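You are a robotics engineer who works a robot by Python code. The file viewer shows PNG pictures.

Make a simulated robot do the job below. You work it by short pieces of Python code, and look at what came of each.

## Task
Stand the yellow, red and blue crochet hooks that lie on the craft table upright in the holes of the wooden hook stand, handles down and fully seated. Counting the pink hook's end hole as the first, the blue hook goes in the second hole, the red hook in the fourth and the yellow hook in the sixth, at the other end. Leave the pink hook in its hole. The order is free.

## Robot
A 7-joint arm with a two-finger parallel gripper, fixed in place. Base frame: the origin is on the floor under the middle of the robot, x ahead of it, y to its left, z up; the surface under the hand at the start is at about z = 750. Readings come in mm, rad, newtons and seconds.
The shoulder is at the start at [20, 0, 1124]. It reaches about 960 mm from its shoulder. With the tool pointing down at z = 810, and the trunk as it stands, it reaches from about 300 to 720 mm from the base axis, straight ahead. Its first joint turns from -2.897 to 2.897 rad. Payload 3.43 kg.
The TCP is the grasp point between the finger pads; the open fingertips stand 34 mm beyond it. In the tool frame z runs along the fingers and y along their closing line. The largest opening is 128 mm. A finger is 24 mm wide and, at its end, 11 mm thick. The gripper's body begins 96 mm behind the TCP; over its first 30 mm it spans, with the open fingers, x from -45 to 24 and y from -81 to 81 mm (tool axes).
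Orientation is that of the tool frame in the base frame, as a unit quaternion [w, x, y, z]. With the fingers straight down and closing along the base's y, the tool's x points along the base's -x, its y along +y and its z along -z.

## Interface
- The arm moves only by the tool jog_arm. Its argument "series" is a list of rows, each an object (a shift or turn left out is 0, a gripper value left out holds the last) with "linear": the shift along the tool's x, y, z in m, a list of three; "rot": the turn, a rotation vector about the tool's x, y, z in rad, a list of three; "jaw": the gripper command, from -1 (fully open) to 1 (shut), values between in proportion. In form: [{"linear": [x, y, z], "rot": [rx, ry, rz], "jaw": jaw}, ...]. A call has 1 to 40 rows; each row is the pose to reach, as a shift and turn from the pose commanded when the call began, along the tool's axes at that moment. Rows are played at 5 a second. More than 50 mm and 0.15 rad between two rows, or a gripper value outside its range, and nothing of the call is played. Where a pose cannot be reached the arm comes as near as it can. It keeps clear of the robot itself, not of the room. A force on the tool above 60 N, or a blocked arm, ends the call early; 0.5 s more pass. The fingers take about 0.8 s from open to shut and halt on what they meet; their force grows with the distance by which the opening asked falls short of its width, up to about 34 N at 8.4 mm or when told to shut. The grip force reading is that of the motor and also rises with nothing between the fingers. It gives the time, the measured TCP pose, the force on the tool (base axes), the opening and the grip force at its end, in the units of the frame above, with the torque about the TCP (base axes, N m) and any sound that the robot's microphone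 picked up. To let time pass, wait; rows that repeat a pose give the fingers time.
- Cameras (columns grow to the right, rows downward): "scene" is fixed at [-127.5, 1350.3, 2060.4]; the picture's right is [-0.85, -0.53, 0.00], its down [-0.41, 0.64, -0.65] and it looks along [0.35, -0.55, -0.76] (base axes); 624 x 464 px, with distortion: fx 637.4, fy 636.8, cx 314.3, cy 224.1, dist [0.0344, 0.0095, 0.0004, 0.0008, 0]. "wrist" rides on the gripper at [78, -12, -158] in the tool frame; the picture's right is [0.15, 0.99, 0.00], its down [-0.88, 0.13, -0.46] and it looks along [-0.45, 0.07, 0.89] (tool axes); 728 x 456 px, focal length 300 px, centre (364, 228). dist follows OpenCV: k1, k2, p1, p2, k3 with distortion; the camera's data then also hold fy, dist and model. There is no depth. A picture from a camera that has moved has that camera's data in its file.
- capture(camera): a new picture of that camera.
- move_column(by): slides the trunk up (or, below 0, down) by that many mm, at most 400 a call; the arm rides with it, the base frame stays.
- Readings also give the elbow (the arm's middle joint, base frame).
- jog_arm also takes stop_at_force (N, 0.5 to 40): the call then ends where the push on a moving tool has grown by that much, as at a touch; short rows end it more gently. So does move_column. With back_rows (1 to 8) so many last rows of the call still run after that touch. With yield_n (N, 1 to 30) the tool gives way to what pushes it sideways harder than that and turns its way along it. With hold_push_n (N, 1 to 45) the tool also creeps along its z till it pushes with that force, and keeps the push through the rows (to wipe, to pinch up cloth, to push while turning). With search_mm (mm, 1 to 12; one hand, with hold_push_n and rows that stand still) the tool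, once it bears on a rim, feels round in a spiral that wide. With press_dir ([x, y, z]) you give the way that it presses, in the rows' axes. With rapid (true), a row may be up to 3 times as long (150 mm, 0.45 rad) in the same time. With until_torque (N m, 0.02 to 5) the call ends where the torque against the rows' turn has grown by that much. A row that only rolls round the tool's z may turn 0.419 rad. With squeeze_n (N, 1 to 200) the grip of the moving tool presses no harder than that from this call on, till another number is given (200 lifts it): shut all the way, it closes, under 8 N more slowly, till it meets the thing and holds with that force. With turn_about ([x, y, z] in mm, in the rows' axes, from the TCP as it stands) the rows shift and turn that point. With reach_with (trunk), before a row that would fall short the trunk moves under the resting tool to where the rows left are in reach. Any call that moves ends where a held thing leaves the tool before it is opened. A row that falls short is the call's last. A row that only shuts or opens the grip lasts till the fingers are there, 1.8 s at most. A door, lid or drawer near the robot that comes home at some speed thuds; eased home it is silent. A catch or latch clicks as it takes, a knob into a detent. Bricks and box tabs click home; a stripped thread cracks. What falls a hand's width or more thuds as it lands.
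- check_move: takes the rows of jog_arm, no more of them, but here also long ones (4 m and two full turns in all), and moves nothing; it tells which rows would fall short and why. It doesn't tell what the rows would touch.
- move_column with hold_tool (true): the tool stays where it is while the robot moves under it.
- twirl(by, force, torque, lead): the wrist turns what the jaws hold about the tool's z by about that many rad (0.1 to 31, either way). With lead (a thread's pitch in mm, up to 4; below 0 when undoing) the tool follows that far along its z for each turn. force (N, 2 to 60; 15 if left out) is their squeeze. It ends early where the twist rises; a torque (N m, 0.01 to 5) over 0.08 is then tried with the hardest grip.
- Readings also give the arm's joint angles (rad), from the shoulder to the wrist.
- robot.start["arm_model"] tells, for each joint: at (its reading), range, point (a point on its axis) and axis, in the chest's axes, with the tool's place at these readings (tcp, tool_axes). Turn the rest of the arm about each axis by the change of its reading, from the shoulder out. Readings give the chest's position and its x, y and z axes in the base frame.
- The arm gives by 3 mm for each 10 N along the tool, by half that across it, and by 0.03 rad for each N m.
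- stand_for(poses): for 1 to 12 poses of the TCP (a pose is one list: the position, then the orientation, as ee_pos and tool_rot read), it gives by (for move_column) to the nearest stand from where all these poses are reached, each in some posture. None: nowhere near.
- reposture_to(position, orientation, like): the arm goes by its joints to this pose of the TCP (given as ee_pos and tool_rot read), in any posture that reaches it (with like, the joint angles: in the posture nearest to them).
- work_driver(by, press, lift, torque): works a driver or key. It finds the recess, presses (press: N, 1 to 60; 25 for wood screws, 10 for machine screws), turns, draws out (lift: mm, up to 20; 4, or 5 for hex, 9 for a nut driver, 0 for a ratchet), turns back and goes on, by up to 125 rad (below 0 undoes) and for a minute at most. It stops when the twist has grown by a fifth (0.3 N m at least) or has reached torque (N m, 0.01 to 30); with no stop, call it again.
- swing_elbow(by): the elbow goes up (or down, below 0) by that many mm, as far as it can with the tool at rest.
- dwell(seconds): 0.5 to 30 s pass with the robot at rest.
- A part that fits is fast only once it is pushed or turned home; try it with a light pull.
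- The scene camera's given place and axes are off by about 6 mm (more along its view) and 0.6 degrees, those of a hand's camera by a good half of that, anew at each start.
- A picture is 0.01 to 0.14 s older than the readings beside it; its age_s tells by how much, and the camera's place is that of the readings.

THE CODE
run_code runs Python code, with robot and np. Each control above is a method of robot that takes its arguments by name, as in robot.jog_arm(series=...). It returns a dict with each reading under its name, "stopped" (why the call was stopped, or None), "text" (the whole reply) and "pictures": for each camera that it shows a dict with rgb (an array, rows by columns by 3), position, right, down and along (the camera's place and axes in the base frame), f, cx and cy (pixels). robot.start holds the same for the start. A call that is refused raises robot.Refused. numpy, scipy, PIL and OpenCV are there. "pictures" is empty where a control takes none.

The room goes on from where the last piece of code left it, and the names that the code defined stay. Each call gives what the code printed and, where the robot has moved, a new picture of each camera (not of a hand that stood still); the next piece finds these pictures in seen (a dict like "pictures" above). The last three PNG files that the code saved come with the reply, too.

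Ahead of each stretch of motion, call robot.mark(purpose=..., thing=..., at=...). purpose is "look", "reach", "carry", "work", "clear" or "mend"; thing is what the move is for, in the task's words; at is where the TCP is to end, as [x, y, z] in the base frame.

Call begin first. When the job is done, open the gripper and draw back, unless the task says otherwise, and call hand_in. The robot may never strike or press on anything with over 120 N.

Request:
begin()

```text
The code runs in /workdir/runs/start0.
clock: 0.0
ee_pos: [351.7, 364.6, 1074.9]
tool_rot: [0.0, 0.001, 1.0, 0.0]
ft_force: [0.0, -0.4, 0.9]
torque: [0.0, 0.0, 0.03]
gripper_width: 128.1
grip_force: 0.0
joint angles: [-0.803, 0.368, 0.038, 1.66, -0.016, 1.114, 0.845]
elbow: [132.6, 116.7, 1448.6]
trunk travel left (down, up): [-188.0, 136.0]
chest position: [0.1, 1.1, 1123.6]
chest axes: [[1.0, 0.0004, 0.0], [-0.0004, 1.0, 0.0], [0.0, 0.0, 1.0]]
at 0 s; pictures: scene, wrist
```

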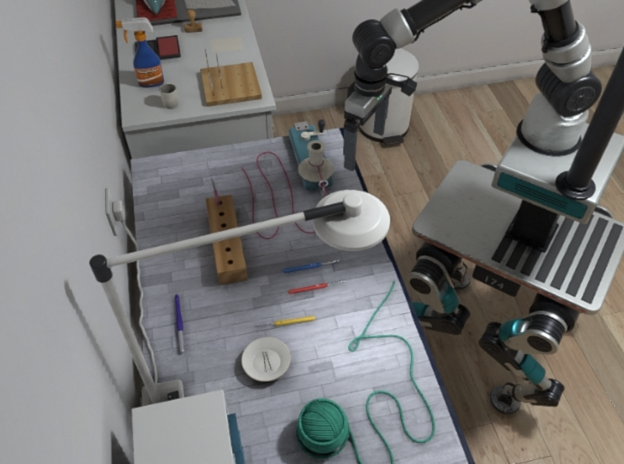

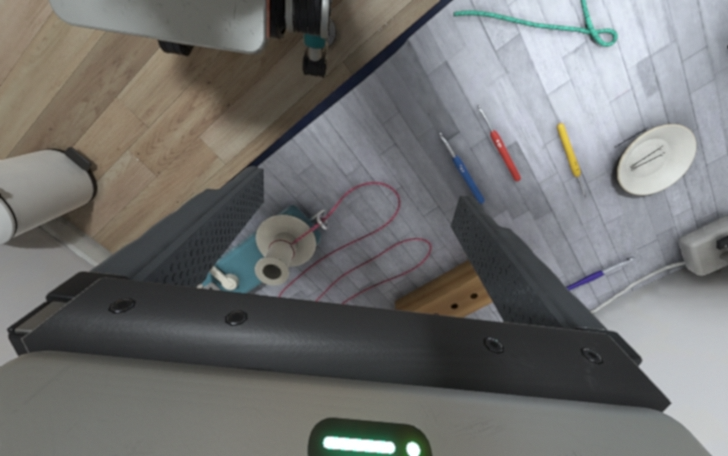

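```python
import cv2, numpy as np
from PIL import Image
st=robot.start
print(st.keys())
for k,v in st.items():
    if k not in('pictures',): print(k,v)
for c,p in st['pictures'].items():
    print(c,{k:v for k,v in p.items() if k!='rgb'})
def crop(p,box,s,name):
    im=Image.fromarray(p['rgb'] if isinstance(p,dict) else p).crop(box)
    im=im.resize((int(im.width*s),int(im.height*s)),Image.BICUBIC); im.save(name)
crop(st['pictures']['scene'],(150,150,410,350),5,'a.png')
crop(st['pictures']['wrist'],(380,70,680,330),4,'b.png')
```

```text
dict_keys(['stopped', 'text', 'clock', 'ee_pos', 'tool_rot', 'ft_force', 'torque', 'gripper_width', 'grip_force', 'joint angles', 'elbow', 'trunk travel left (down, up)', 'chest position', 'chest axes', 'pictures', 'arm_model'])
stopped None
text clock: 0.0
ee_pos: [351.7, 364.6, 1074.9]
tool_rot: [0.0, 0.001, 1.0, 0.0]
ft_force: [0.0, -0.4, 0.9]
torque: [0.0, 0.0, 0.03]
gripper_width: 128.1
grip_force: 0.0
joint angles: [-0.803, 0.368, 0.038, 1.66, -0.016, 1.114, 0.845]
elbow: [132.6, 116.7, 1448.6]
trunk travel left (down, up): [-188.0, 136.0]
chest position: [0.1, 1.1, 1123.6]
chest axes: [[1.0, 0.0004, 0.0], [-0.0004, 1.0, 0.0], [0.0, 0.0, 1.0]]
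clock 0.0
ee_pos [351.7, 364.6, 1074.9]
tool_rot [0.0, 0.001, 1.0, 0.0]
ft_force [0.0, -0.4, 0.9]
torque [0.0, 0.0, 0.03]
gripper_width 128.1
grip_force 0.0
joint angles [-0.803, 0.368, 0.038, 1.66, -0.016, 1.114, 0.845]
elbow [132.6, 116.7, 1448.6]
trunk travel left (down, up) [-188.0, 136.0]
chest position [0.1, 1.1, 1123.6]
chest axes [[1.0, 0.0004, 0.0], [-0.0004, 1.0, 0.0], [0.0, 0.0, 1.0]]
arm_model {'at': [-0.80303, 0.36739, 0.03752, 1.66051, -0.01501, 1.11404, 0.84439], 'range': [[-2.86234, 2.86234], [-1.46608, 2.05949], [-2.56563, 2.56563], [0.03491, 2.56563], [-2.86234, 2.86234], [-2.00713, 2.00713], [-3.00197, 3.00197]], 'point': [[20.0, 0.0, -150.0], [20.0, 0.0, 0.0], [46.9, 27.9, 100.8], [132.1, 118.1, 323.1], [209.8, 204.8, 306.0], [351.6, 364.6, 201.0], [351.6, 364.6, 131.0]], 'axis': [[0.0, 0.0, -1.0], [-0.7195, 0.6945, 0.0], [0.2495, 0.2584, 0.9333], [-0.7434, 0.6688, 0.0135], [0.5958, 0.6712, -0.4411], [-0.7478, 0.6639, 0.0], [-0.0001, 0.0, -1.0]], 'slides': [False, False, False, False, False, False, False], 'tcp': [351.6, 364.6, -50.0], 'tool_axes': [[-1.0, -0.0003, 0.0001], [-0.0003, 1.0, 0.0], [-0.0001, 0.0, -1.0]]}
scene {'position': array([-127.5, 1350.3, 2060.4]), 'right': array([-0.8459, -0.5334,  0.    ]), 'down': array([-0.4062,  0.6441, -0.6482]), 'along': array([ 0.3457, -0.5483, -0.7615]), 'f': 637.4, 'cx': 314.3, 'cy': 224.1, 'fy': 636.8, 'dist': array([0.0344, 0.0095, 0.0004, 0.0008, 0.    ]), 'model': 'radial', 'age_s': 0.099}
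wrist {'position': array([ 274.5,  354.1, 1232.7]), 'right': array([-0.148 ,  0.989 ,  0.0011]), 'down': array([0.8806, 0.1313, 0.4554]), 'along': array([ 0.4502,  0.0683, -0.8903]), 'f': 299.8, 'cx': 364.0, 'cy': 228.0, 'age_s': 0.106}
at 0 s; pictures: a.png, b.png
```

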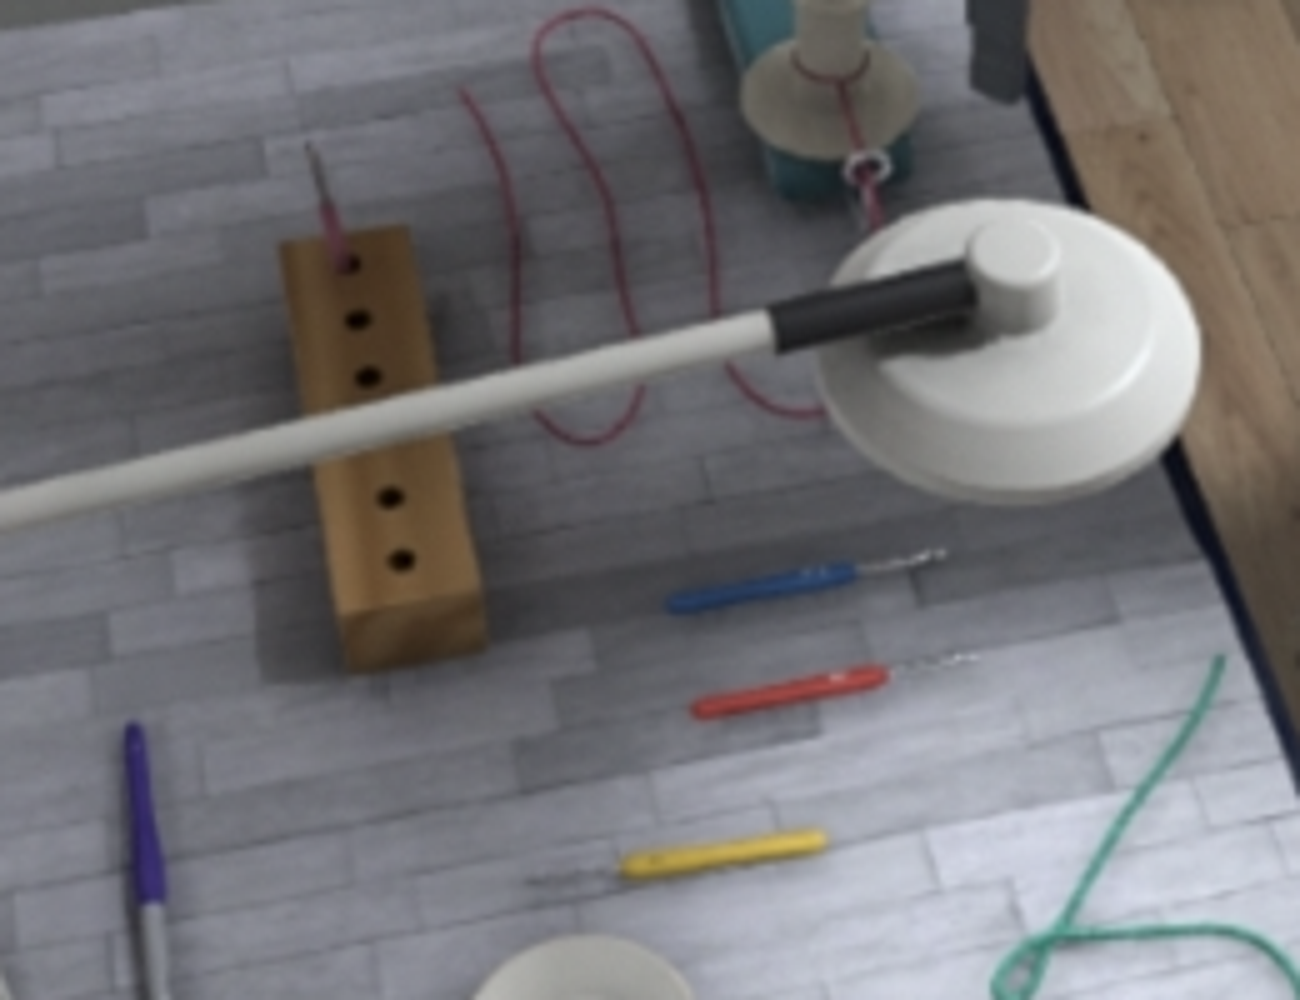

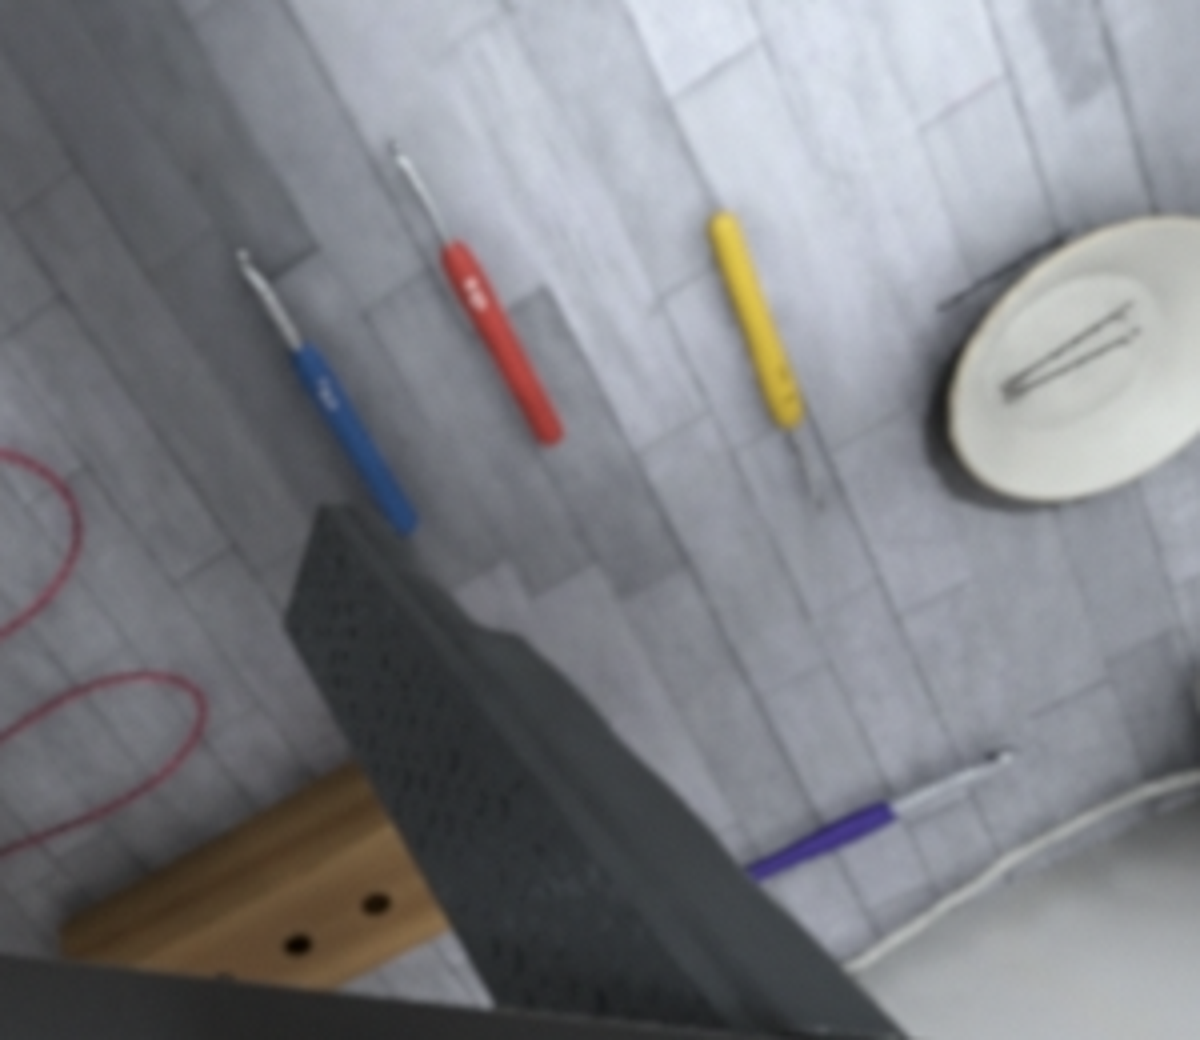

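```python
from scipy.spatial.transform import Rotation as Rot
np.set_printoptions(precision=3,suppress=True,linewidth=150)
def ray(p,uv):
    u,v=uv
    if 'dist' in p:
        K=np.array([[p['f'],0,p['cx']],[0,p['fy'],p['cy']],[0,0,1]])
        x,y=cv2.undistortPoints(np.array([[[u,v]]],float),K,np.array(p['dist']))[0,0]
    else: x,y=(u-p['cx'])/p['f'],(v-p['cy'])/p['f']
    d=np.array(p['along'])+x*np.array(p['right'])+y*np.array(p['down'])
    return np.array(p['position'],float),d/np.linalg.norm(d)
def onz(p,uv,z):
    o,d=ray(p,uv); return o+d*(z-o[2])/d[2]
def proj(p,X):
    X=np.array(X,float)-p['position']
    x,y,z=X@p['right'],X@p['down'],X@p['along']
    x,y=x/z,y/z
    if 'dist' in p:
        k1,k2,p1,p2,k3=p['dist']; r2=x*x+y*y; s=1+k1*r2+k2*r2*r2
        x,y=x*s+2*p1*x*y+p2*(r2+2*x*x),y*s+p1*(r2+2*y*y)+2*p2*x*y
    return np.array([p['cx']+p['f']*x,p['cy']+p.get('fy',p['f'])*y]).T
def tri(obs):
    A=np.zeros((3,3));b=np.zeros(3)
    for p,uv in obs:
        o,d=ray(p,uv);M=np.eye(3)-np.outer(d,d);A+=M;b+=M@o
    X=np.linalg.solve(A,b)
    return X,[np.round(proj(p,X)-uv,1) for p,uv in obs]
S0=st['pictures']['scene'];W0=st['pictures']['wrist']
a=lambda x,y:(150+x/5-.5,150+y/5-.5); b=lambda x,y:(380+x/4-.5,70+y/4-.5)
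pts={'blue butt':(a(668,604),b(410,533)),'blue neck':(a(857,572),b(301,347)),'blue tip':(a(945,553),b(241,253)),
'red butt':(a(693,711),b(555,443)),'red neck':(a(888,674),b(450,243)),'red tip':(a(978,657),b(392,145)),
'yel butt':(a(827,840),b(720,213)),'yel neck':(a(622,868),b(792,428)),'yel tip':(a(528,882),b(822,505)),
'pur butt':(a(133,722),b(745,872)),'pur neck':(a(152,903),b(893,810)),
'h2':(a(357,319),b(222,981)),'h3':(a(368,377),b(298,944)),'stand corner':(a(410,227),b(62,935))}
for k,(s,w) in pts.items():
    print(k,tri([(S0,s),(W0,w)]),onz(S0,s,755),onz(W0,w,755))
for z in (790,800,810):
  print(z,[onz(S0,a(*q),z) for q in [(347,263),(357,319),(368,377),(390,497),(401,560)]])
print([onz(S0,a(*q),750) for q in [(350,672),(487,648)]])
for z in (790,800,810):print([onz(S0,a(*q),z) for q in [(338,613),(481,590),(410,227),(279,243)]])
crop(S0,(0,0,624,464),2.5,'a.png')
```

```text
blue butt (array([443.148, 584.403, 756.89 ]), [array([1.8, 1.2]), array([-0.3,  3.2])]) [449.933 582.609 755.   ] [438.043 583.891 755.   ]
blue neck (array([372.8  , 515.667, 757.285]), [array([2., 1.]), array([-0.1,  3.6])]) [379.625 514.37  755.   ] [367.581 514.894 755.   ]
blue tip (array([340.708, 482.18 , 759.301]), [array([2. , 0.8]), array([0.1, 3.7])]) [347.859 479.946 755.   ] [335.916 481.741 755.   ]
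red butt (array([396.103, 631.18 , 756.521]), [array([2.1, 1.2]), array([-0.3,  3.5])]) [402.922 630.147 755.   ] [390.564 630.234 755.   ]
red neck (array([326.056, 560.854, 757.706]), [array([2.3, 0.9]), array([-0.1,  4.1])]) [333.17  559.933 755.   ] [320.457 560.095 755.   ]
red tip (array([294.763, 527.698, 757.488]), [array([1.9, 0.6]), array([0. , 3.6])]) [300.537 527.12  755.   ] [290.083 526.947 755.   ]
yel butt (array([300.47 , 658.282, 757.61 ]), [array([2.4, 0.9]), array([-0.3,  4.2])]) [307.483 657.719 755.   ] [294.774 657.77  755.   ]
yel neck (array([374.788, 724.112, 757.865]), [array([2. , 1.1]), array([-0.4,  3.3])]) [381.537 722.729 755.   ] [370.032 724.342 755.   ]
yel tip (array([406.527, 753.913, 756.907]), [array([2.5, 1.6]), array([-0.5,  4.1])]) [414.799 752.733 755.   ] [399.908 752.774 755.   ]
pur butt (array([597.451, 796.556, 776.388]), [array([5.7, 5.6]), array([-1.2,  9.9])]) [632.121 782.018 755.   ] [588.535 808.325 755.   ]
pur neck (array([547.12 , 859.512, 760.711]), [array([2.2, 2. ]), array([-0.5,  3.5])]) [557.775 855.99  755.   ] [542.552 862.339 755.   ]
h2 (array([663.247, 547.853, 802.666]), [array([1.5, 2.1]), array([-0.9,  3.5])]) [701.293 513.506 755.   ] [696.569 568.62  755.   ]
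h3 (array([633.936, 576.662, 803.877]), [array([1.4, 1.9]), array([-0.7,  3.2])]) [670.803 543.395 755.   ] [666.318 601.002 755.   ]
stand corner (array([679.529, 472.421, 781.698]), [array([4. , 5.5]), array([-2.3,  9.2])]) [718.359 443.105 755.   ] [678.346 479.405 755.   ]
790 [array([708.331, 506.797, 790.   ]), array([679.072, 535.942, 790.   ]), array([649.399, 565.029, 790.   ]), array([591.148, 622.635, 790.   ]), array([562.221, 651.606, 790.   ])]
800 [array([701.752, 513.437, 800.   ]), array([672.723, 542.352, 800.   ]), array([643.284, 571.211, 800.   ]), array([585.491, 628.363, 800.   ]), array([556.792, 657.105, 800.   ])]
810 [array([695.172, 520.077, 810.   ]), array([666.374, 548.762, 810.   ]), array([637.168, 577.392, 810.   ]), array([579.834, 634.09 , 810.   ]), array([551.363, 662.605, 810.   ])]
[array([563.01 , 699.163, 750.   ]), array([513.794, 650.857, 750.   ])]
[array([568.632, 694.163, 790.   ]), array([517.5  , 645.386, 790.   ]), array([695.68 , 467.428, 790.   ]), array([748.489, 514.78 , 790.   ])]
[array([563.152, 699.328, 800.   ]), array([512.423, 650.934, 800.   ]), array([689.2  , 474.378, 800.   ]), array([741.593, 521.357, 800.   ])]
[array([557.673, 704.492, 810.   ]), array([507.346, 656.483, 810.   ]), array([682.721, 481.328, 810.   ]), array([734.698, 527.934, 810.   ])]
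at 0 s; pictures: a.png
```

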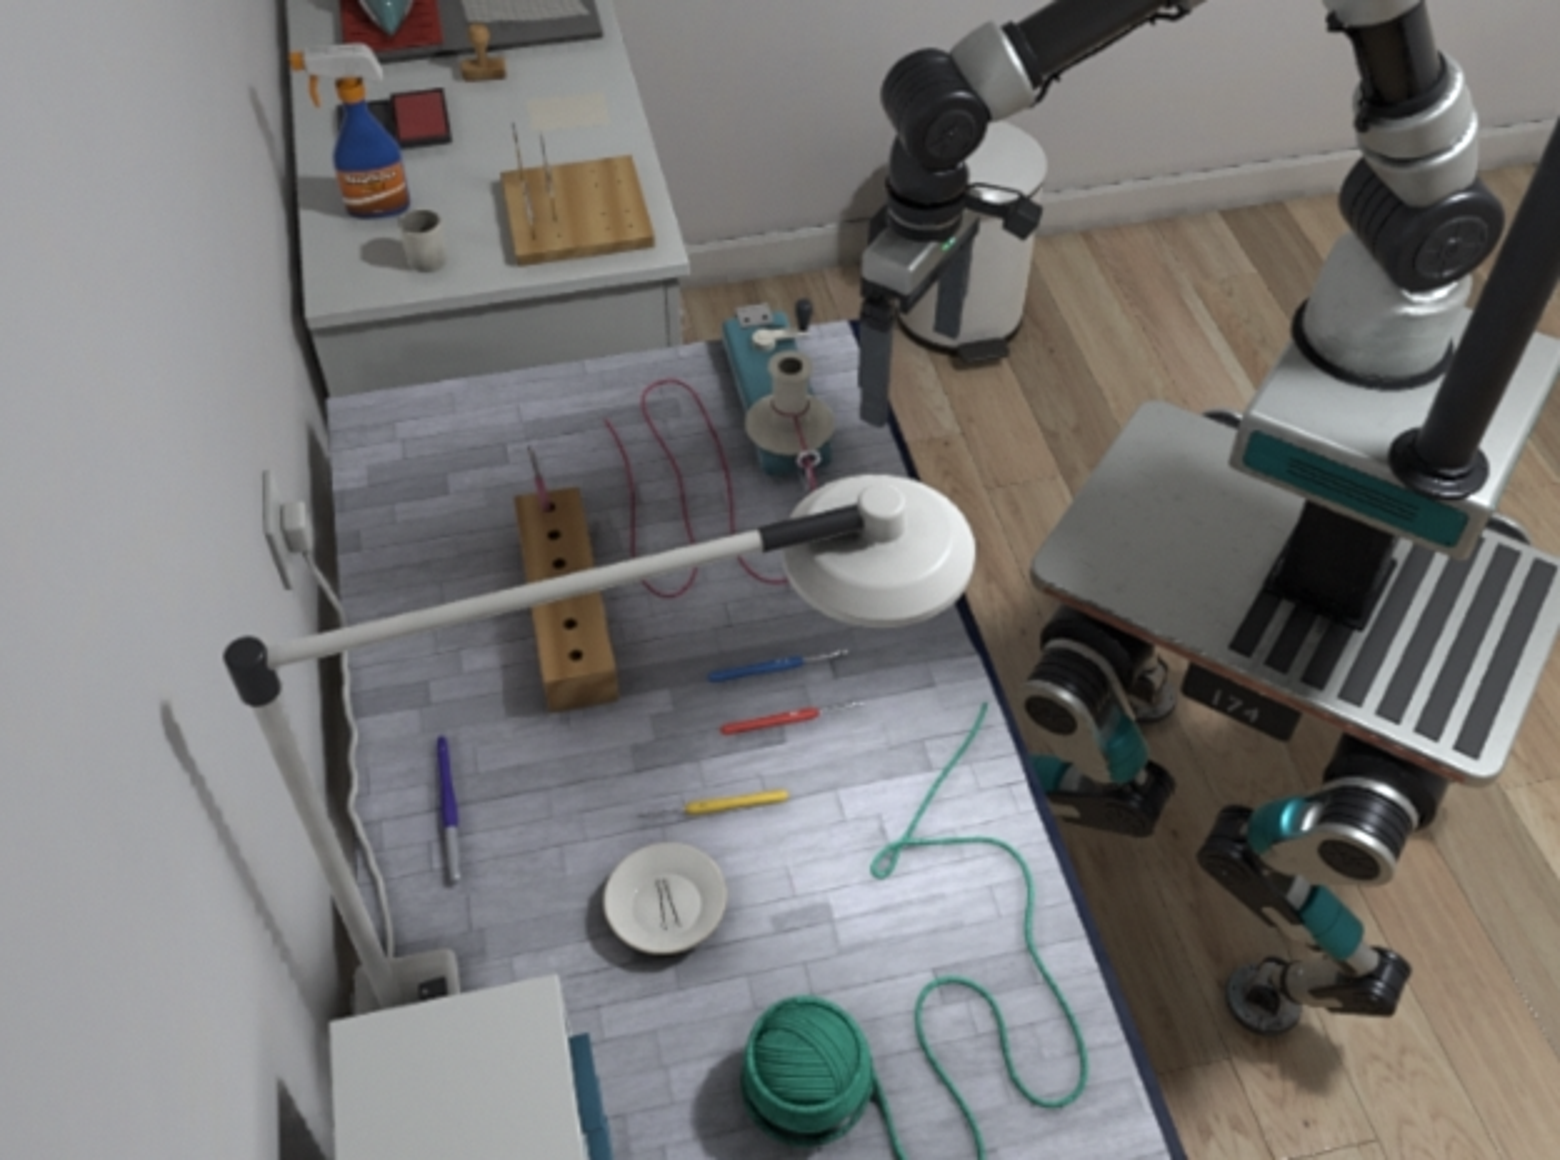

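```python
U=np.array([1,1,0])/2**.5; V=np.array([-1,1,0])/2**.5; Z=np.array([0,0,1.])
T=np.array([U,V,Z])
uvz=lambda X:T@np.array(X); xyz=lambda *q:T.T@np.array(q if len(q)==3 else q[0],float)
c=lambda x,y:(x/2.5-.5,y/2.5-.5)
print('lamp base',uvz(onz(S0,c(395,1005),780)),uvz(onz(S0,c(395,1005),800)))
for z in (1100,1150,1200,1250,1300,1350):
    print(z,'elbow',uvz(onz(S0,c(250,662),z)),'head top',uvz(onz(S0,c(882,515),z)),'rim L/R',uvz(onz(S0,c(785,555),z-45)),uvz(onz(S0,c(975,550),z-45)))
print('table edge',[uvz(onz(S0,c(*q),750)) for q in [(857,322),(1170,1158),(328,398),(345,950)]])
print('winder',uvz(tri([(S0,c(790,365)),(W0,(271,270))])[0]),uvz(tri([(S0,c(808,458)),(W0,(320,220))])[0]))
print('bowl',uvz(tri([(S0,c(665,897)),(W0,(656,160))])[0]),[uvz(onz(S0,c(*q),775)) for q in [(665,843),(604,900),(727,895)]])
print('green yarn',[uvz(onz(S0,c(*q),752)) for q in [(985,705),(880,870)]],'red yarn',[uvz(onz(S0,c(*q),752)) for q in [(668,596),(780,581)]])
am=st['arm_model']; Q0=np.array(am['at']); PT=np.array(am['point']); AX=np.array(am['axis']); AX/=np.linalg.norm(AX,axis=1)[:,None]; RG=np.array(am['range'])
def fk(q,ch=1123.6):
    R=np.eye(3);t=np.zeros(3);P=[]
    for i in range(7):
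        P.append(R@PT[i]+t)
        Ri=Rot.from_rotvec(AX[i]*(q[i]-Q0[i])).as_matrix()
        t=R@(PT[i]-Ri@PT[i])+t;R=R@Ri
    o=np.array([0,1,ch])
    return R@np.array(am['tcp'])+t+o,R@np.array(am['tool_axes']).T,np.array(P)+o
def q2R(q): return Rot.from_quat([q[1],q[2],q[3],q[0]]).as_matrix()
def R2q(R): q=Rot.from_matrix(R).as_quat(); return [float(q[3]),float(q[0]),float(q[1]),float(q[2])]
def toolR(az,tilt,cam_above):
    h=np.array([np.cos(az),np.sin(az),0]); z=h*np.sin(tilt)-Z*np.cos(tilt); x=h*np.cos(tilt)+Z*np.sin(tilt)
    if not cam_above:x=-x
    return np.array([x,np.cross(z,x),z]).T
from scipy.optimize import least_squares
def ik(p,R,q0,ch=1123.6,w=0.02):
    def f(q):
        pp,RR,_=fk(q,ch); return np.r_[(pp-p)/100,Rot.from_matrix(RR@R.T).as_rotvec()*3,w*(q-q0)*np.array([1,1,1,1,1,1,.2])]
    r=least_squares(f,np.clip(q0,RG[:,0]+.011,RG[:,1]-.011),bounds=(RG[:,0]+.01,RG[:,1]-.01)); return r.x,np.linalg.norm(r.fun[:6])
d=np.radians
for nm,g in (('blue',xyz(648,102,755)),('red',xyz(648,168,755))):
  for tl in (30,45):
    R=toolR(d(45),d(tl),True);p=g-R[:,2]*28
    for j7 in (-2.8,2.8):
        q,e=ik(p,R,np.array([-.9,.8,0,1.5,0,.3,j7]));print(nm,tl,q,round(e,3))
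for v in (-87,-5,75):
  for tl in (45,60):
    R=toolR(d(45),d(tl),False);p=xyz(857,v,840)-R[:,2]*28
    q,e=ik(p,R,np.array([-.9,.8,0,1.5,0,.3,0]));print(v,tl,q,round(e,3))
```

```text
lamp base [1058.209  391.428  780.   ] [1055.185  401.637  800.   ]
1100 elbow [1097.951  255.216 1100.   ] head top [ 597.831  216.351 1100.   ] rim L/R [ 675.558  203.041 1055.   ] [ 519.976  232.652 1055.   ]
1150 elbow [1085.805  296.331 1150.   ] head top [ 611.722  259.49  1150.   ] rim L/R [ 684.962  244.911 1105.   ] [ 537.117  273.049 1105.   ]
1200 elbow [1073.659  337.447 1200.   ] head top [ 625.613  302.629 1200.   ] rim L/R [ 694.366  286.781 1155.   ] [ 554.258  313.447 1155.   ]
1250 elbow [1061.513  378.562 1250.   ] head top [ 639.504  345.768 1250.   ] rim L/R [ 703.769  328.651 1205.   ] [ 571.399  353.844 1205.   ]
1300 elbow [1049.367  419.678 1300.   ] head top [ 653.395  388.907 1300.   ] rim L/R [ 713.173  370.521 1255.   ] [ 588.54   394.241 1255.   ]
1350 elbow [1037.221  460.793 1350.   ] head top [ 667.286  432.046 1350.   ] rim L/R [ 722.577  412.391 1305.   ] [ 605.682  434.639 1305.   ]
table edge [array([ 447.609, -403.665,  750.   ]), array([455.248, 648.344, 750.   ]), array([1090.393, -409.942,  750.   ]), array([1102.789,  313.675,  750.   ])]
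winder [ 572.909 -212.705  867.718] [ 571.074 -123.593  812.006]
bowl [811.687 344.891 776.281] [array([807.489, 284.958, 775.   ]), array([870.738, 330.206, 775.   ]), array([762.361, 349.762, 775.   ])]
green yarn [array([467.031, 186.588, 752.   ]), array([617.523, 343.294, 752.   ])] red yarn [array([751.982, -22.219, 752.   ]), array([631.832, -16.17 , 752.   ])]
blue 30 [-1.152  0.991 -0.18   1.7    0.025 -0.045 -2.861] 0.0
blue 30 [-1.128  0.987 -0.148  1.701  0.437 -0.05   2.992] 0.0
blue 45 [-1.207  1.034 -0.193  1.86   0.222 -0.494 -2.992] 0.0
blue 45 [-1.032  1.021  0.015  1.86   0.371 -0.54   2.992] 0.0
red 30 [-1.33   1.031 -0.262  1.623 -0.018  0.026 -2.662] 0.0
red 30 [-1.35   1.036 -0.29   1.623  0.628  0.031  2.992] 0.0
red 45 [-1.401  1.069 -0.272  1.783  0.393 -0.409 -2.992] 0.0
red 45 [-1.243  1.045 -0.077  1.783  0.551 -0.475  2.992] 0.0
-87 45 [-0.612  1.204  0.123  1.021  0.064  0.143 -0.236] 0.0
-87 60 [-0.608  1.203  0.095  1.228 -0.244 -0.331  0.082] 0.0
-5 45 [-0.807  1.187 -0.018  1.049  0.006  0.12   0.016] 0.0
-5 60 [-0.823  1.19  -0.04   1.252  0.004 -0.347  0.039] 0.0
75 45 [-0.995  1.211 -0.152  1.008 -0.051  0.153  0.261] 0.0
75 60 [-1.035  1.214 -0.18   1.217  0.243 -0.314  0.007] 0.0
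at 0 s; pictures: none, as the robot has not moved
```

```python
from scipy.interpolate import PchipInterpolator
LOG=[]
cur={'p':np.array(st['ee_pos'],float),'R':q2R(st['tool_rot']),'jaw':-1.}
def camR(p): return np.array([p['right'],p['down'],p['along']]).T
def upd(r,show=True):
    cur['p']=np.array(r['ee_pos'],float);cur['R']=q2R(r['tool_rot']);cur['r']=r;LOG.append(r)
    if show: print(r['text']);print('uvz',uvz(cur['p']),'stopped',r['stopped'],list(r['pictures']))
    return r
jw=lambda w:float(1-2*w/128)
def rows_of(poses):
    out=[]
    for p,R,j in poses:
        row={'linear':[float(x) for x in cur['R'].T@(p-cur['p'])/1000],'rot':[float(x) for x in Rot.from_matrix(cur['R'].T@R).as_rotvec()]}
        if j is not None: row['jaw']=float(np.clip(j,-1,1))
        out.append(row)
    return out
def ease(n,a=0.25):
    t=np.arange(1,n+1)/n; vm=1/(1-a)
    return np.where(t<a,vm*t*t/(2*a),np.where(t>1-a,1-vm*(1-t)**2/(2*a),vm*(t-a/2)))
def steps(poses):
    P=[cur['p']]+[q[0] for q in poses];R=[cur['R']]+[q[1] for q in poses]
    return max(np.linalg.norm(P[i+1]-P[i]) for i in range(len(poses))),max(Rot.from_matrix(R[i].T@R[i+1]).magnitude() for i in range(len(poses)))
Rz=lambda t:Rot.from_rotvec([0,0,t]).as_matrix()
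def ori(az,tilt,roll): return toolR(d(az),d(tilt),False)@Rz(d(roll))   # roll 0: camera under; -180: camera above
print(ori(45,0,45))
CP=np.array([-9,0,31.])
Rg=ori(45,35,-180); pre=xyz(640,102,755+75)-Rg@CP
poses=[]
for s in ease(34,.18):
    sz=s**1.6
    p=cur['p']+(pre-cur['p'])*np.array([s,s,sz])
    poses.append((p,ori(45,35*s,45-225*s),-1+(jw(42)+1)*s))
print(pre,steps(poses))
r=robot.check_move(series=rows_of(poses));print(r['text'])
q=Q0.copy()
for p,R,j in poses[::3]: q,e=ik(p,R,q);print(q,round(e,3))
```

```text
[[-1.  0.  0.]
 [ 0.  1.  0.]
 [ 0.  0. -1.]]
[373.064 517.313 860.556] (np.float64(12.625458494834449), 0.14254450938725294)
every row is in reach
[-0.802  0.364  0.037  1.661 -0.015  1.114  0.832] 0.0
[-0.807  0.363  0.042  1.668 -0.019  1.082  0.67 ] 0.0
[-0.818  0.366  0.051  1.691 -0.03   1.     0.325] 0.0
[-0.831  0.377  0.06   1.722 -0.048  0.892 -0.065] 0.0
[-0.847  0.398  0.067  1.757 -0.074  0.772 -0.447] 0.0
[-0.867  0.43   0.068  1.791 -0.112  0.644 -0.817] 0.0
[-0.896  0.473  0.058  1.822 -0.166  0.508 -1.17 ] 0.0
[-0.943  0.53   0.027  1.845 -0.238  0.367 -1.499] 0.0
[-1.02   0.601 -0.045  1.858 -0.317  0.222 -1.807] 0.0
[-1.135  0.694 -0.164  1.856 -0.363  0.071 -2.12 ] 0.0
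[-1.229  0.779 -0.264  1.844 -0.358 -0.04  -2.369] 0.0
[-1.259  0.811 -0.297  1.838 -0.351 -0.076 -2.453] 0.0
at 0 s; pictures: scene, wrist
```

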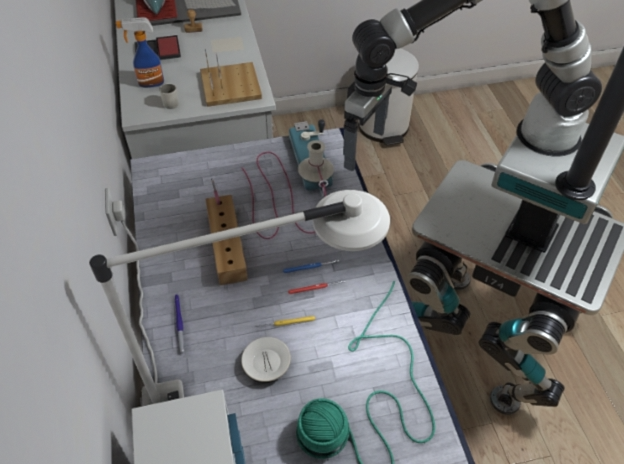

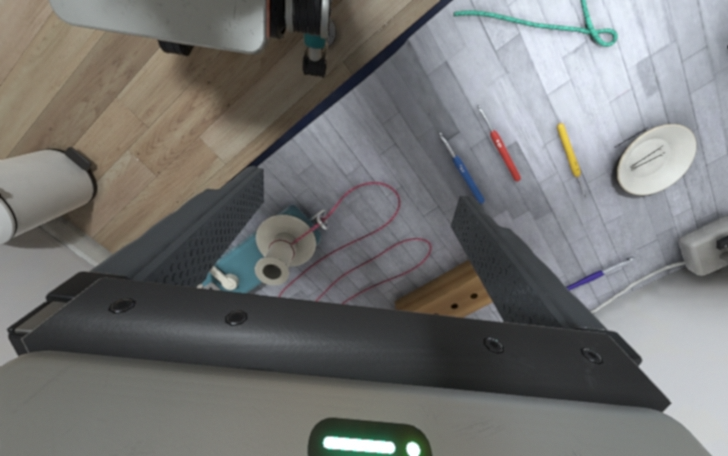

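```python
robot.mark(purpose='reach',thing='blue crochet hook',at=[float(x) for x in pre-Z*75])
r=upd(robot.jog_arm(series=rows_of(poses)))
print(pre,Rot.from_matrix(Rg.T@cur['R']).as_rotvec())
```

```text
clock: 7.3
ee_pos: [374.0, 518.1, 858.3]
tool_rot: [-0.114, 0.881, 0.366, 0.278]
ft_force: [-0.3, 0.2, -0.1]
torque: [0.0, 0.01, 0.01]
gripper_width: 44.1
grip_force: 0.0
joint angles: [-0.96, 0.791, 0.086, 1.833, -1.986, 0.199, -0.993]
elbow: [180.3, 232.2, 1353.3]
joints allow a turn about the tool's z of: [5.061, -2.967]
trunk travel left (down, up): [-188.0, 136.0]
chest position: [0.2, 1.0, 1123.1]
chest axes: [[1.0, 0.0, -0.0001], [0.0, 1.0, 0.0001], [0.0001, -0.0001, 1.0]]
uvz [630.81  101.894 858.3  ] stopped None []
[373.064 517.313 860.556] [-0.001 -0.001 -0.003]
at 7 s; pictures: scene, wrist
```

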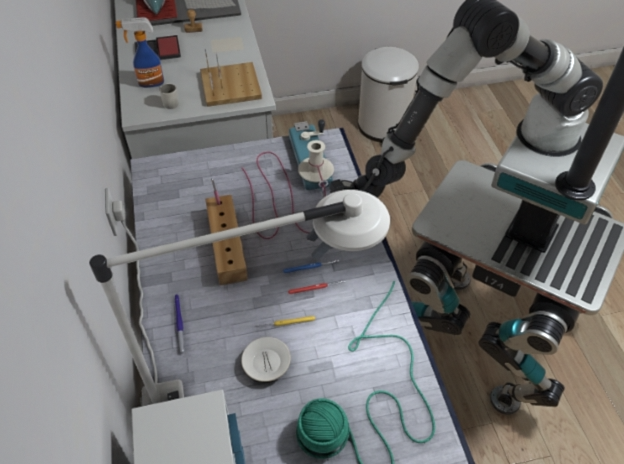

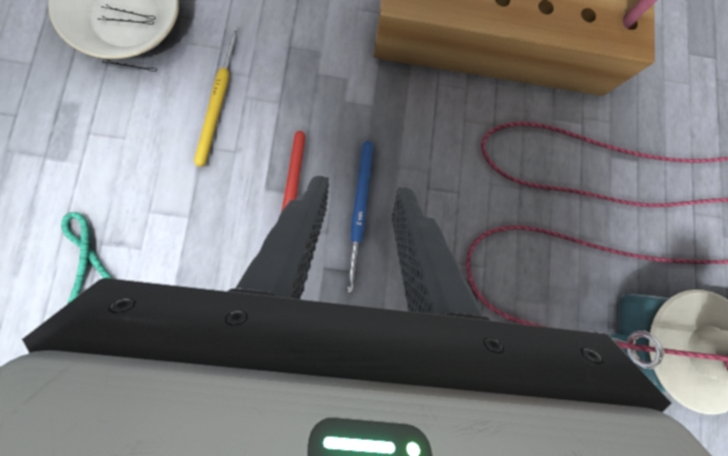

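```python
def cap(cam='wrist',n=6):
    rs=[robot.capture(camera=cam) for _ in range(n)]
    p=dict(rs[-1]['pictures'][cam]);p['rgb']=np.mean([r['pictures'][cam]['rgb'].astype(float) for r in rs],0).round().astype(np.uint8)
    p['r']={k:v for k,v in rs[-1].items() if k!='pictures'}
    return p
W1=cap();print(W1['r']);print({k:v for k,v in W1.items() if k not in('rgb','r')})
R0=np.array(am['tool_axes']).T
print('cam in tool 0',q2R(st['tool_rot']).T@(W0['position']-st['ee_pos']),q2R(st['tool_rot']).T@camR(W0))
print('cam in tool 1',cur['R'].T@(W1['position']-cur['p']),cur['R'].T@camR(W1))
crop(W1,(270,110,470,320),5,'a.png')
def ortho(p,z,ur=(450,950),vr=(-250,450),s=2):
    uu,vv=np.meshgrid(np.arange(ur[1],ur[0],-1/s),np.arange(vr[1],vr[0],-1/s),indexing='ij')
    X=uu.reshape(-1,1)*U+vv.reshape(-1,1)*V+z*Z
    m=proj(p,X).reshape(*uu.shape,2).astype(np.float32)
    return cv2.remap(p['rgb'],m[...,0],m[...,1],cv2.INTER_CUBIC)
o0,o1=ortho(W0,750),ortho(W1,750)
Image.fromarray(o0).save('b.png');Image.fromarray(o1).save('c.png')
```

```text
{'stopped': None, 'text': 'taken', 'taken': ''}
{'position': array([ 345.3,  506.1, 1034.7]), 'right': array([ 0.786, -0.612,  0.085]), 'down': array([-0.6  , -0.789, -0.131]), 'along': array([ 0.147,  0.052, -0.988]), 'f': 299.8, 'cx': 364.0, 'cy': 228.0, 'age_s': 0.1}
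cam in tool 0 [  77.179  -10.654 -157.8  ] [[ 0.15  -0.88  -0.45 ]
 [ 0.989  0.133  0.069]
 [-0.001 -0.455  0.89 ]]
cam in tool 1 [  77.532  -11.382 -161.071] [[ 0.147 -0.881 -0.451]
 [ 0.989  0.132  0.065]
 [ 0.002 -0.455  0.89 ]]
at 7 s; pictures: a.png, b.png, c.png
```

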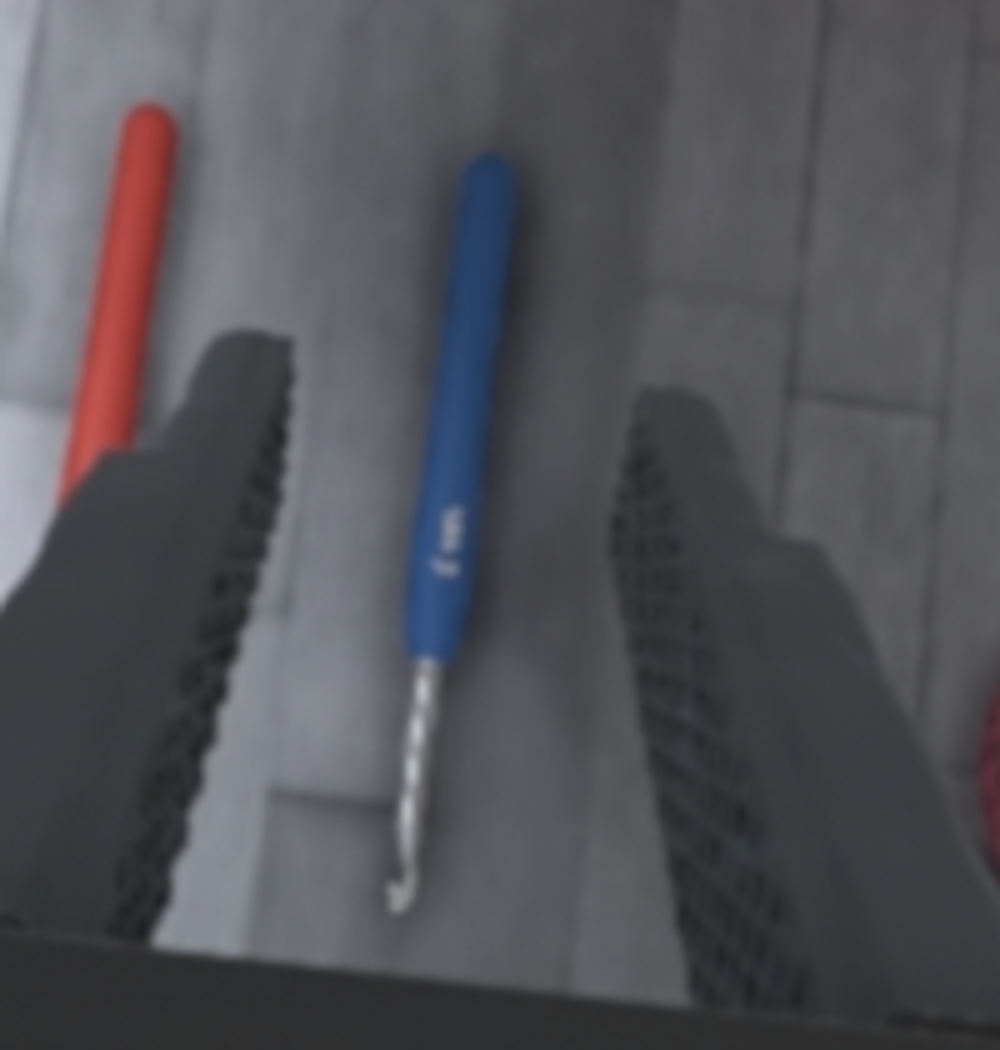

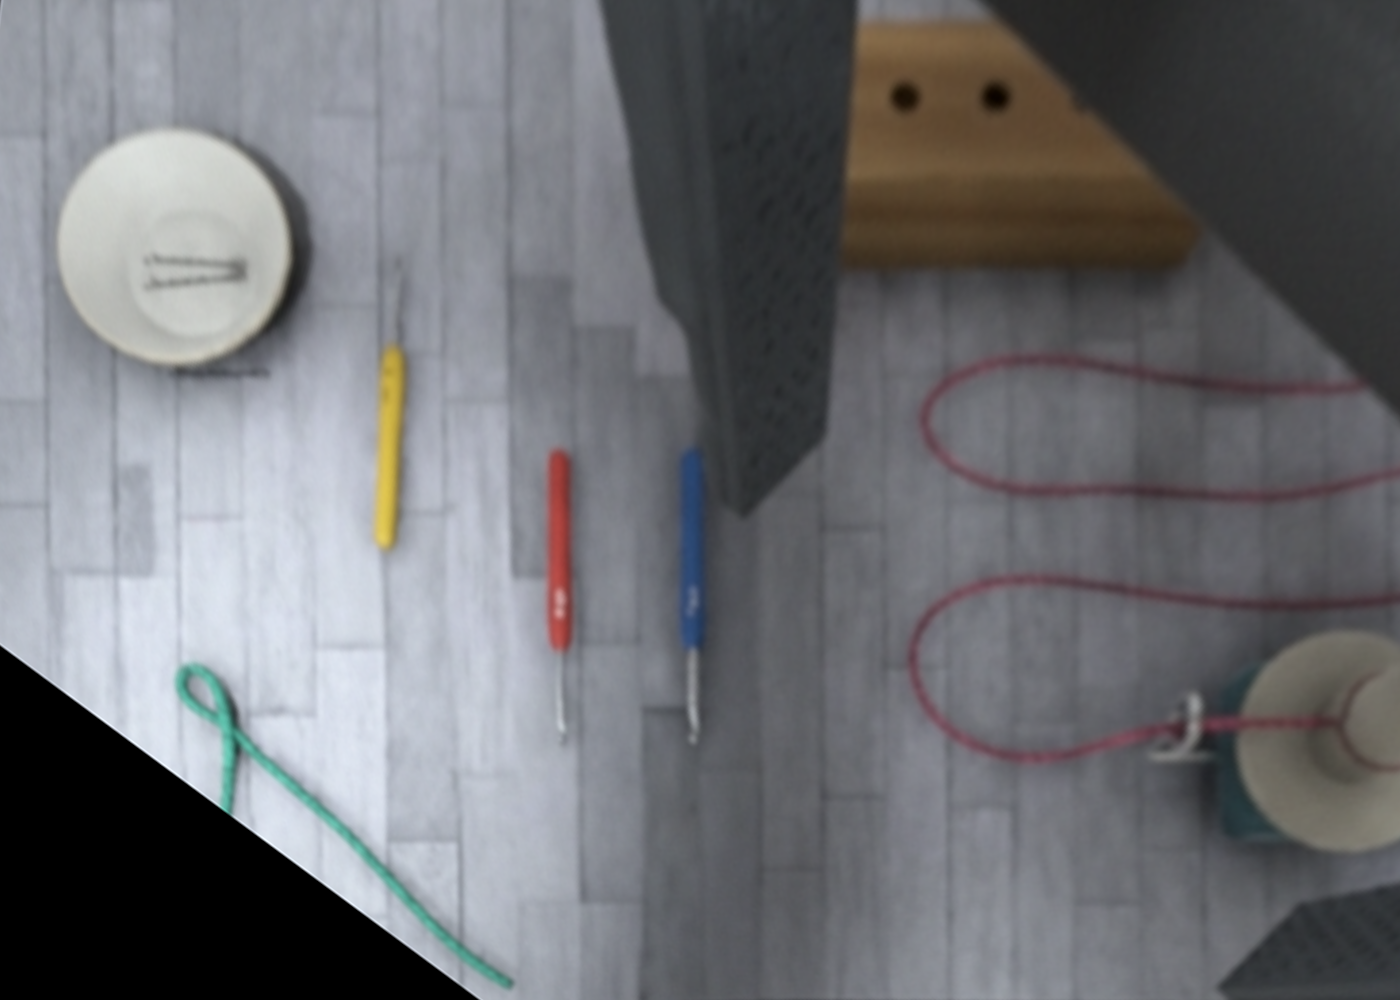

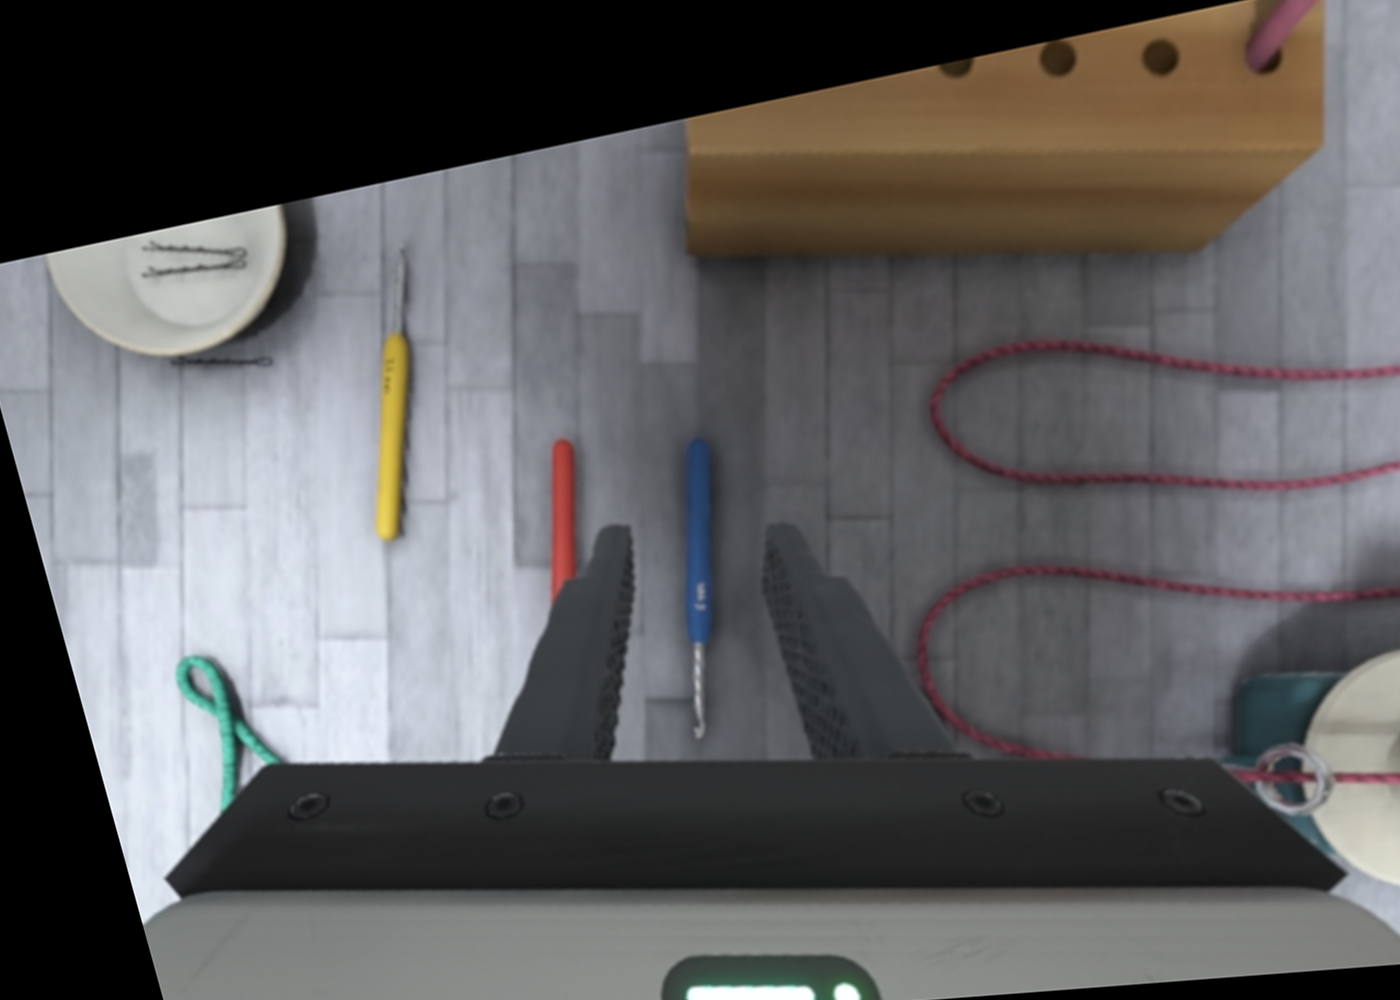

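```python
r=LOG[-1]
pf,Rf,_=fk(np.array(r['joint angles']),r['chest position'][2]);print('fk',pf,Rot.from_matrix(Rg.T@Rf).as_rotvec(),'cam->tcp',W1['position']-Rg@np.array([78,-12,-158]),'cmd',pre,'ee',cur['p'])
print(seen['wrist']['position'],camR(seen['wrist'])-camR(W1))
CT=np.array([78,-12,-158.])
CR=Rot.from_matrix(np.array([q2R(st['tool_rot']).T@camR(W0),R0.T@camR(W0),cur['R'].T@camR(W1),Rf.T@camR(W1),Rg.T@camR(W1)])).mean().as_matrix();print(CR)
def mkcam(p,R,base):
    q=dict(base);q.update(position=np.array(p),right=R[:,0],down=R[:,1],along=R[:,2]);return q
def overlay(p,cam,lines,box,s,name):
    im=np.array(Image.fromarray(p['rgb']).crop(box).resize((int((box[2]-box[0])*s),int((box[3]-box[1])*s)),Image.BICUBIC))
    im=(255*(im/255.)**.7).astype(np.uint8)
    for L in lines:
        m=(proj(cam,np.array(L))+.5-box[:2])*s
        cv2.polylines(im,[np.round(m*16).astype(np.int32)],False,(0,255,0),1,cv2.LINE_AA,4)
    Image.fromarray(im).save(name)
fing=lambda w:[[(12,s*w/2,-40),(12,s*w/2,34),(-12,s*w/2,34),(-12,s*w/2,-40)] for s in(-1,1)]+[[(12,s*w/2,34),(12,s*(w/2+11),34)] for s in(-1,1)]
TC=mkcam(CT,CR,W1)
overlay(W0,TC,fing(128),(160,140,540,320),4,'a.png');overlay(W1,TC,fing(43),(270,160,460,320),7,'b.png')
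```

```text
fk [371.935 518.76  859.226] [ 0.002 -0.003 -0.004] cam->tcp [372.687 516.517 860.535] cmd [373.064 517.313 860.556] ee [374.  518.1 858.3]
[ 345.3  506.1 1034.7] [[0. 0. 0.]
 [0. 0. 0.]
 [0. 0. 0.]]
[[ 0.148 -0.881 -0.45 ]
 [ 0.989  0.132  0.067]
 [-0.    -0.455  0.89 ]]
at 7 s; pictures: a.png, b.png
```

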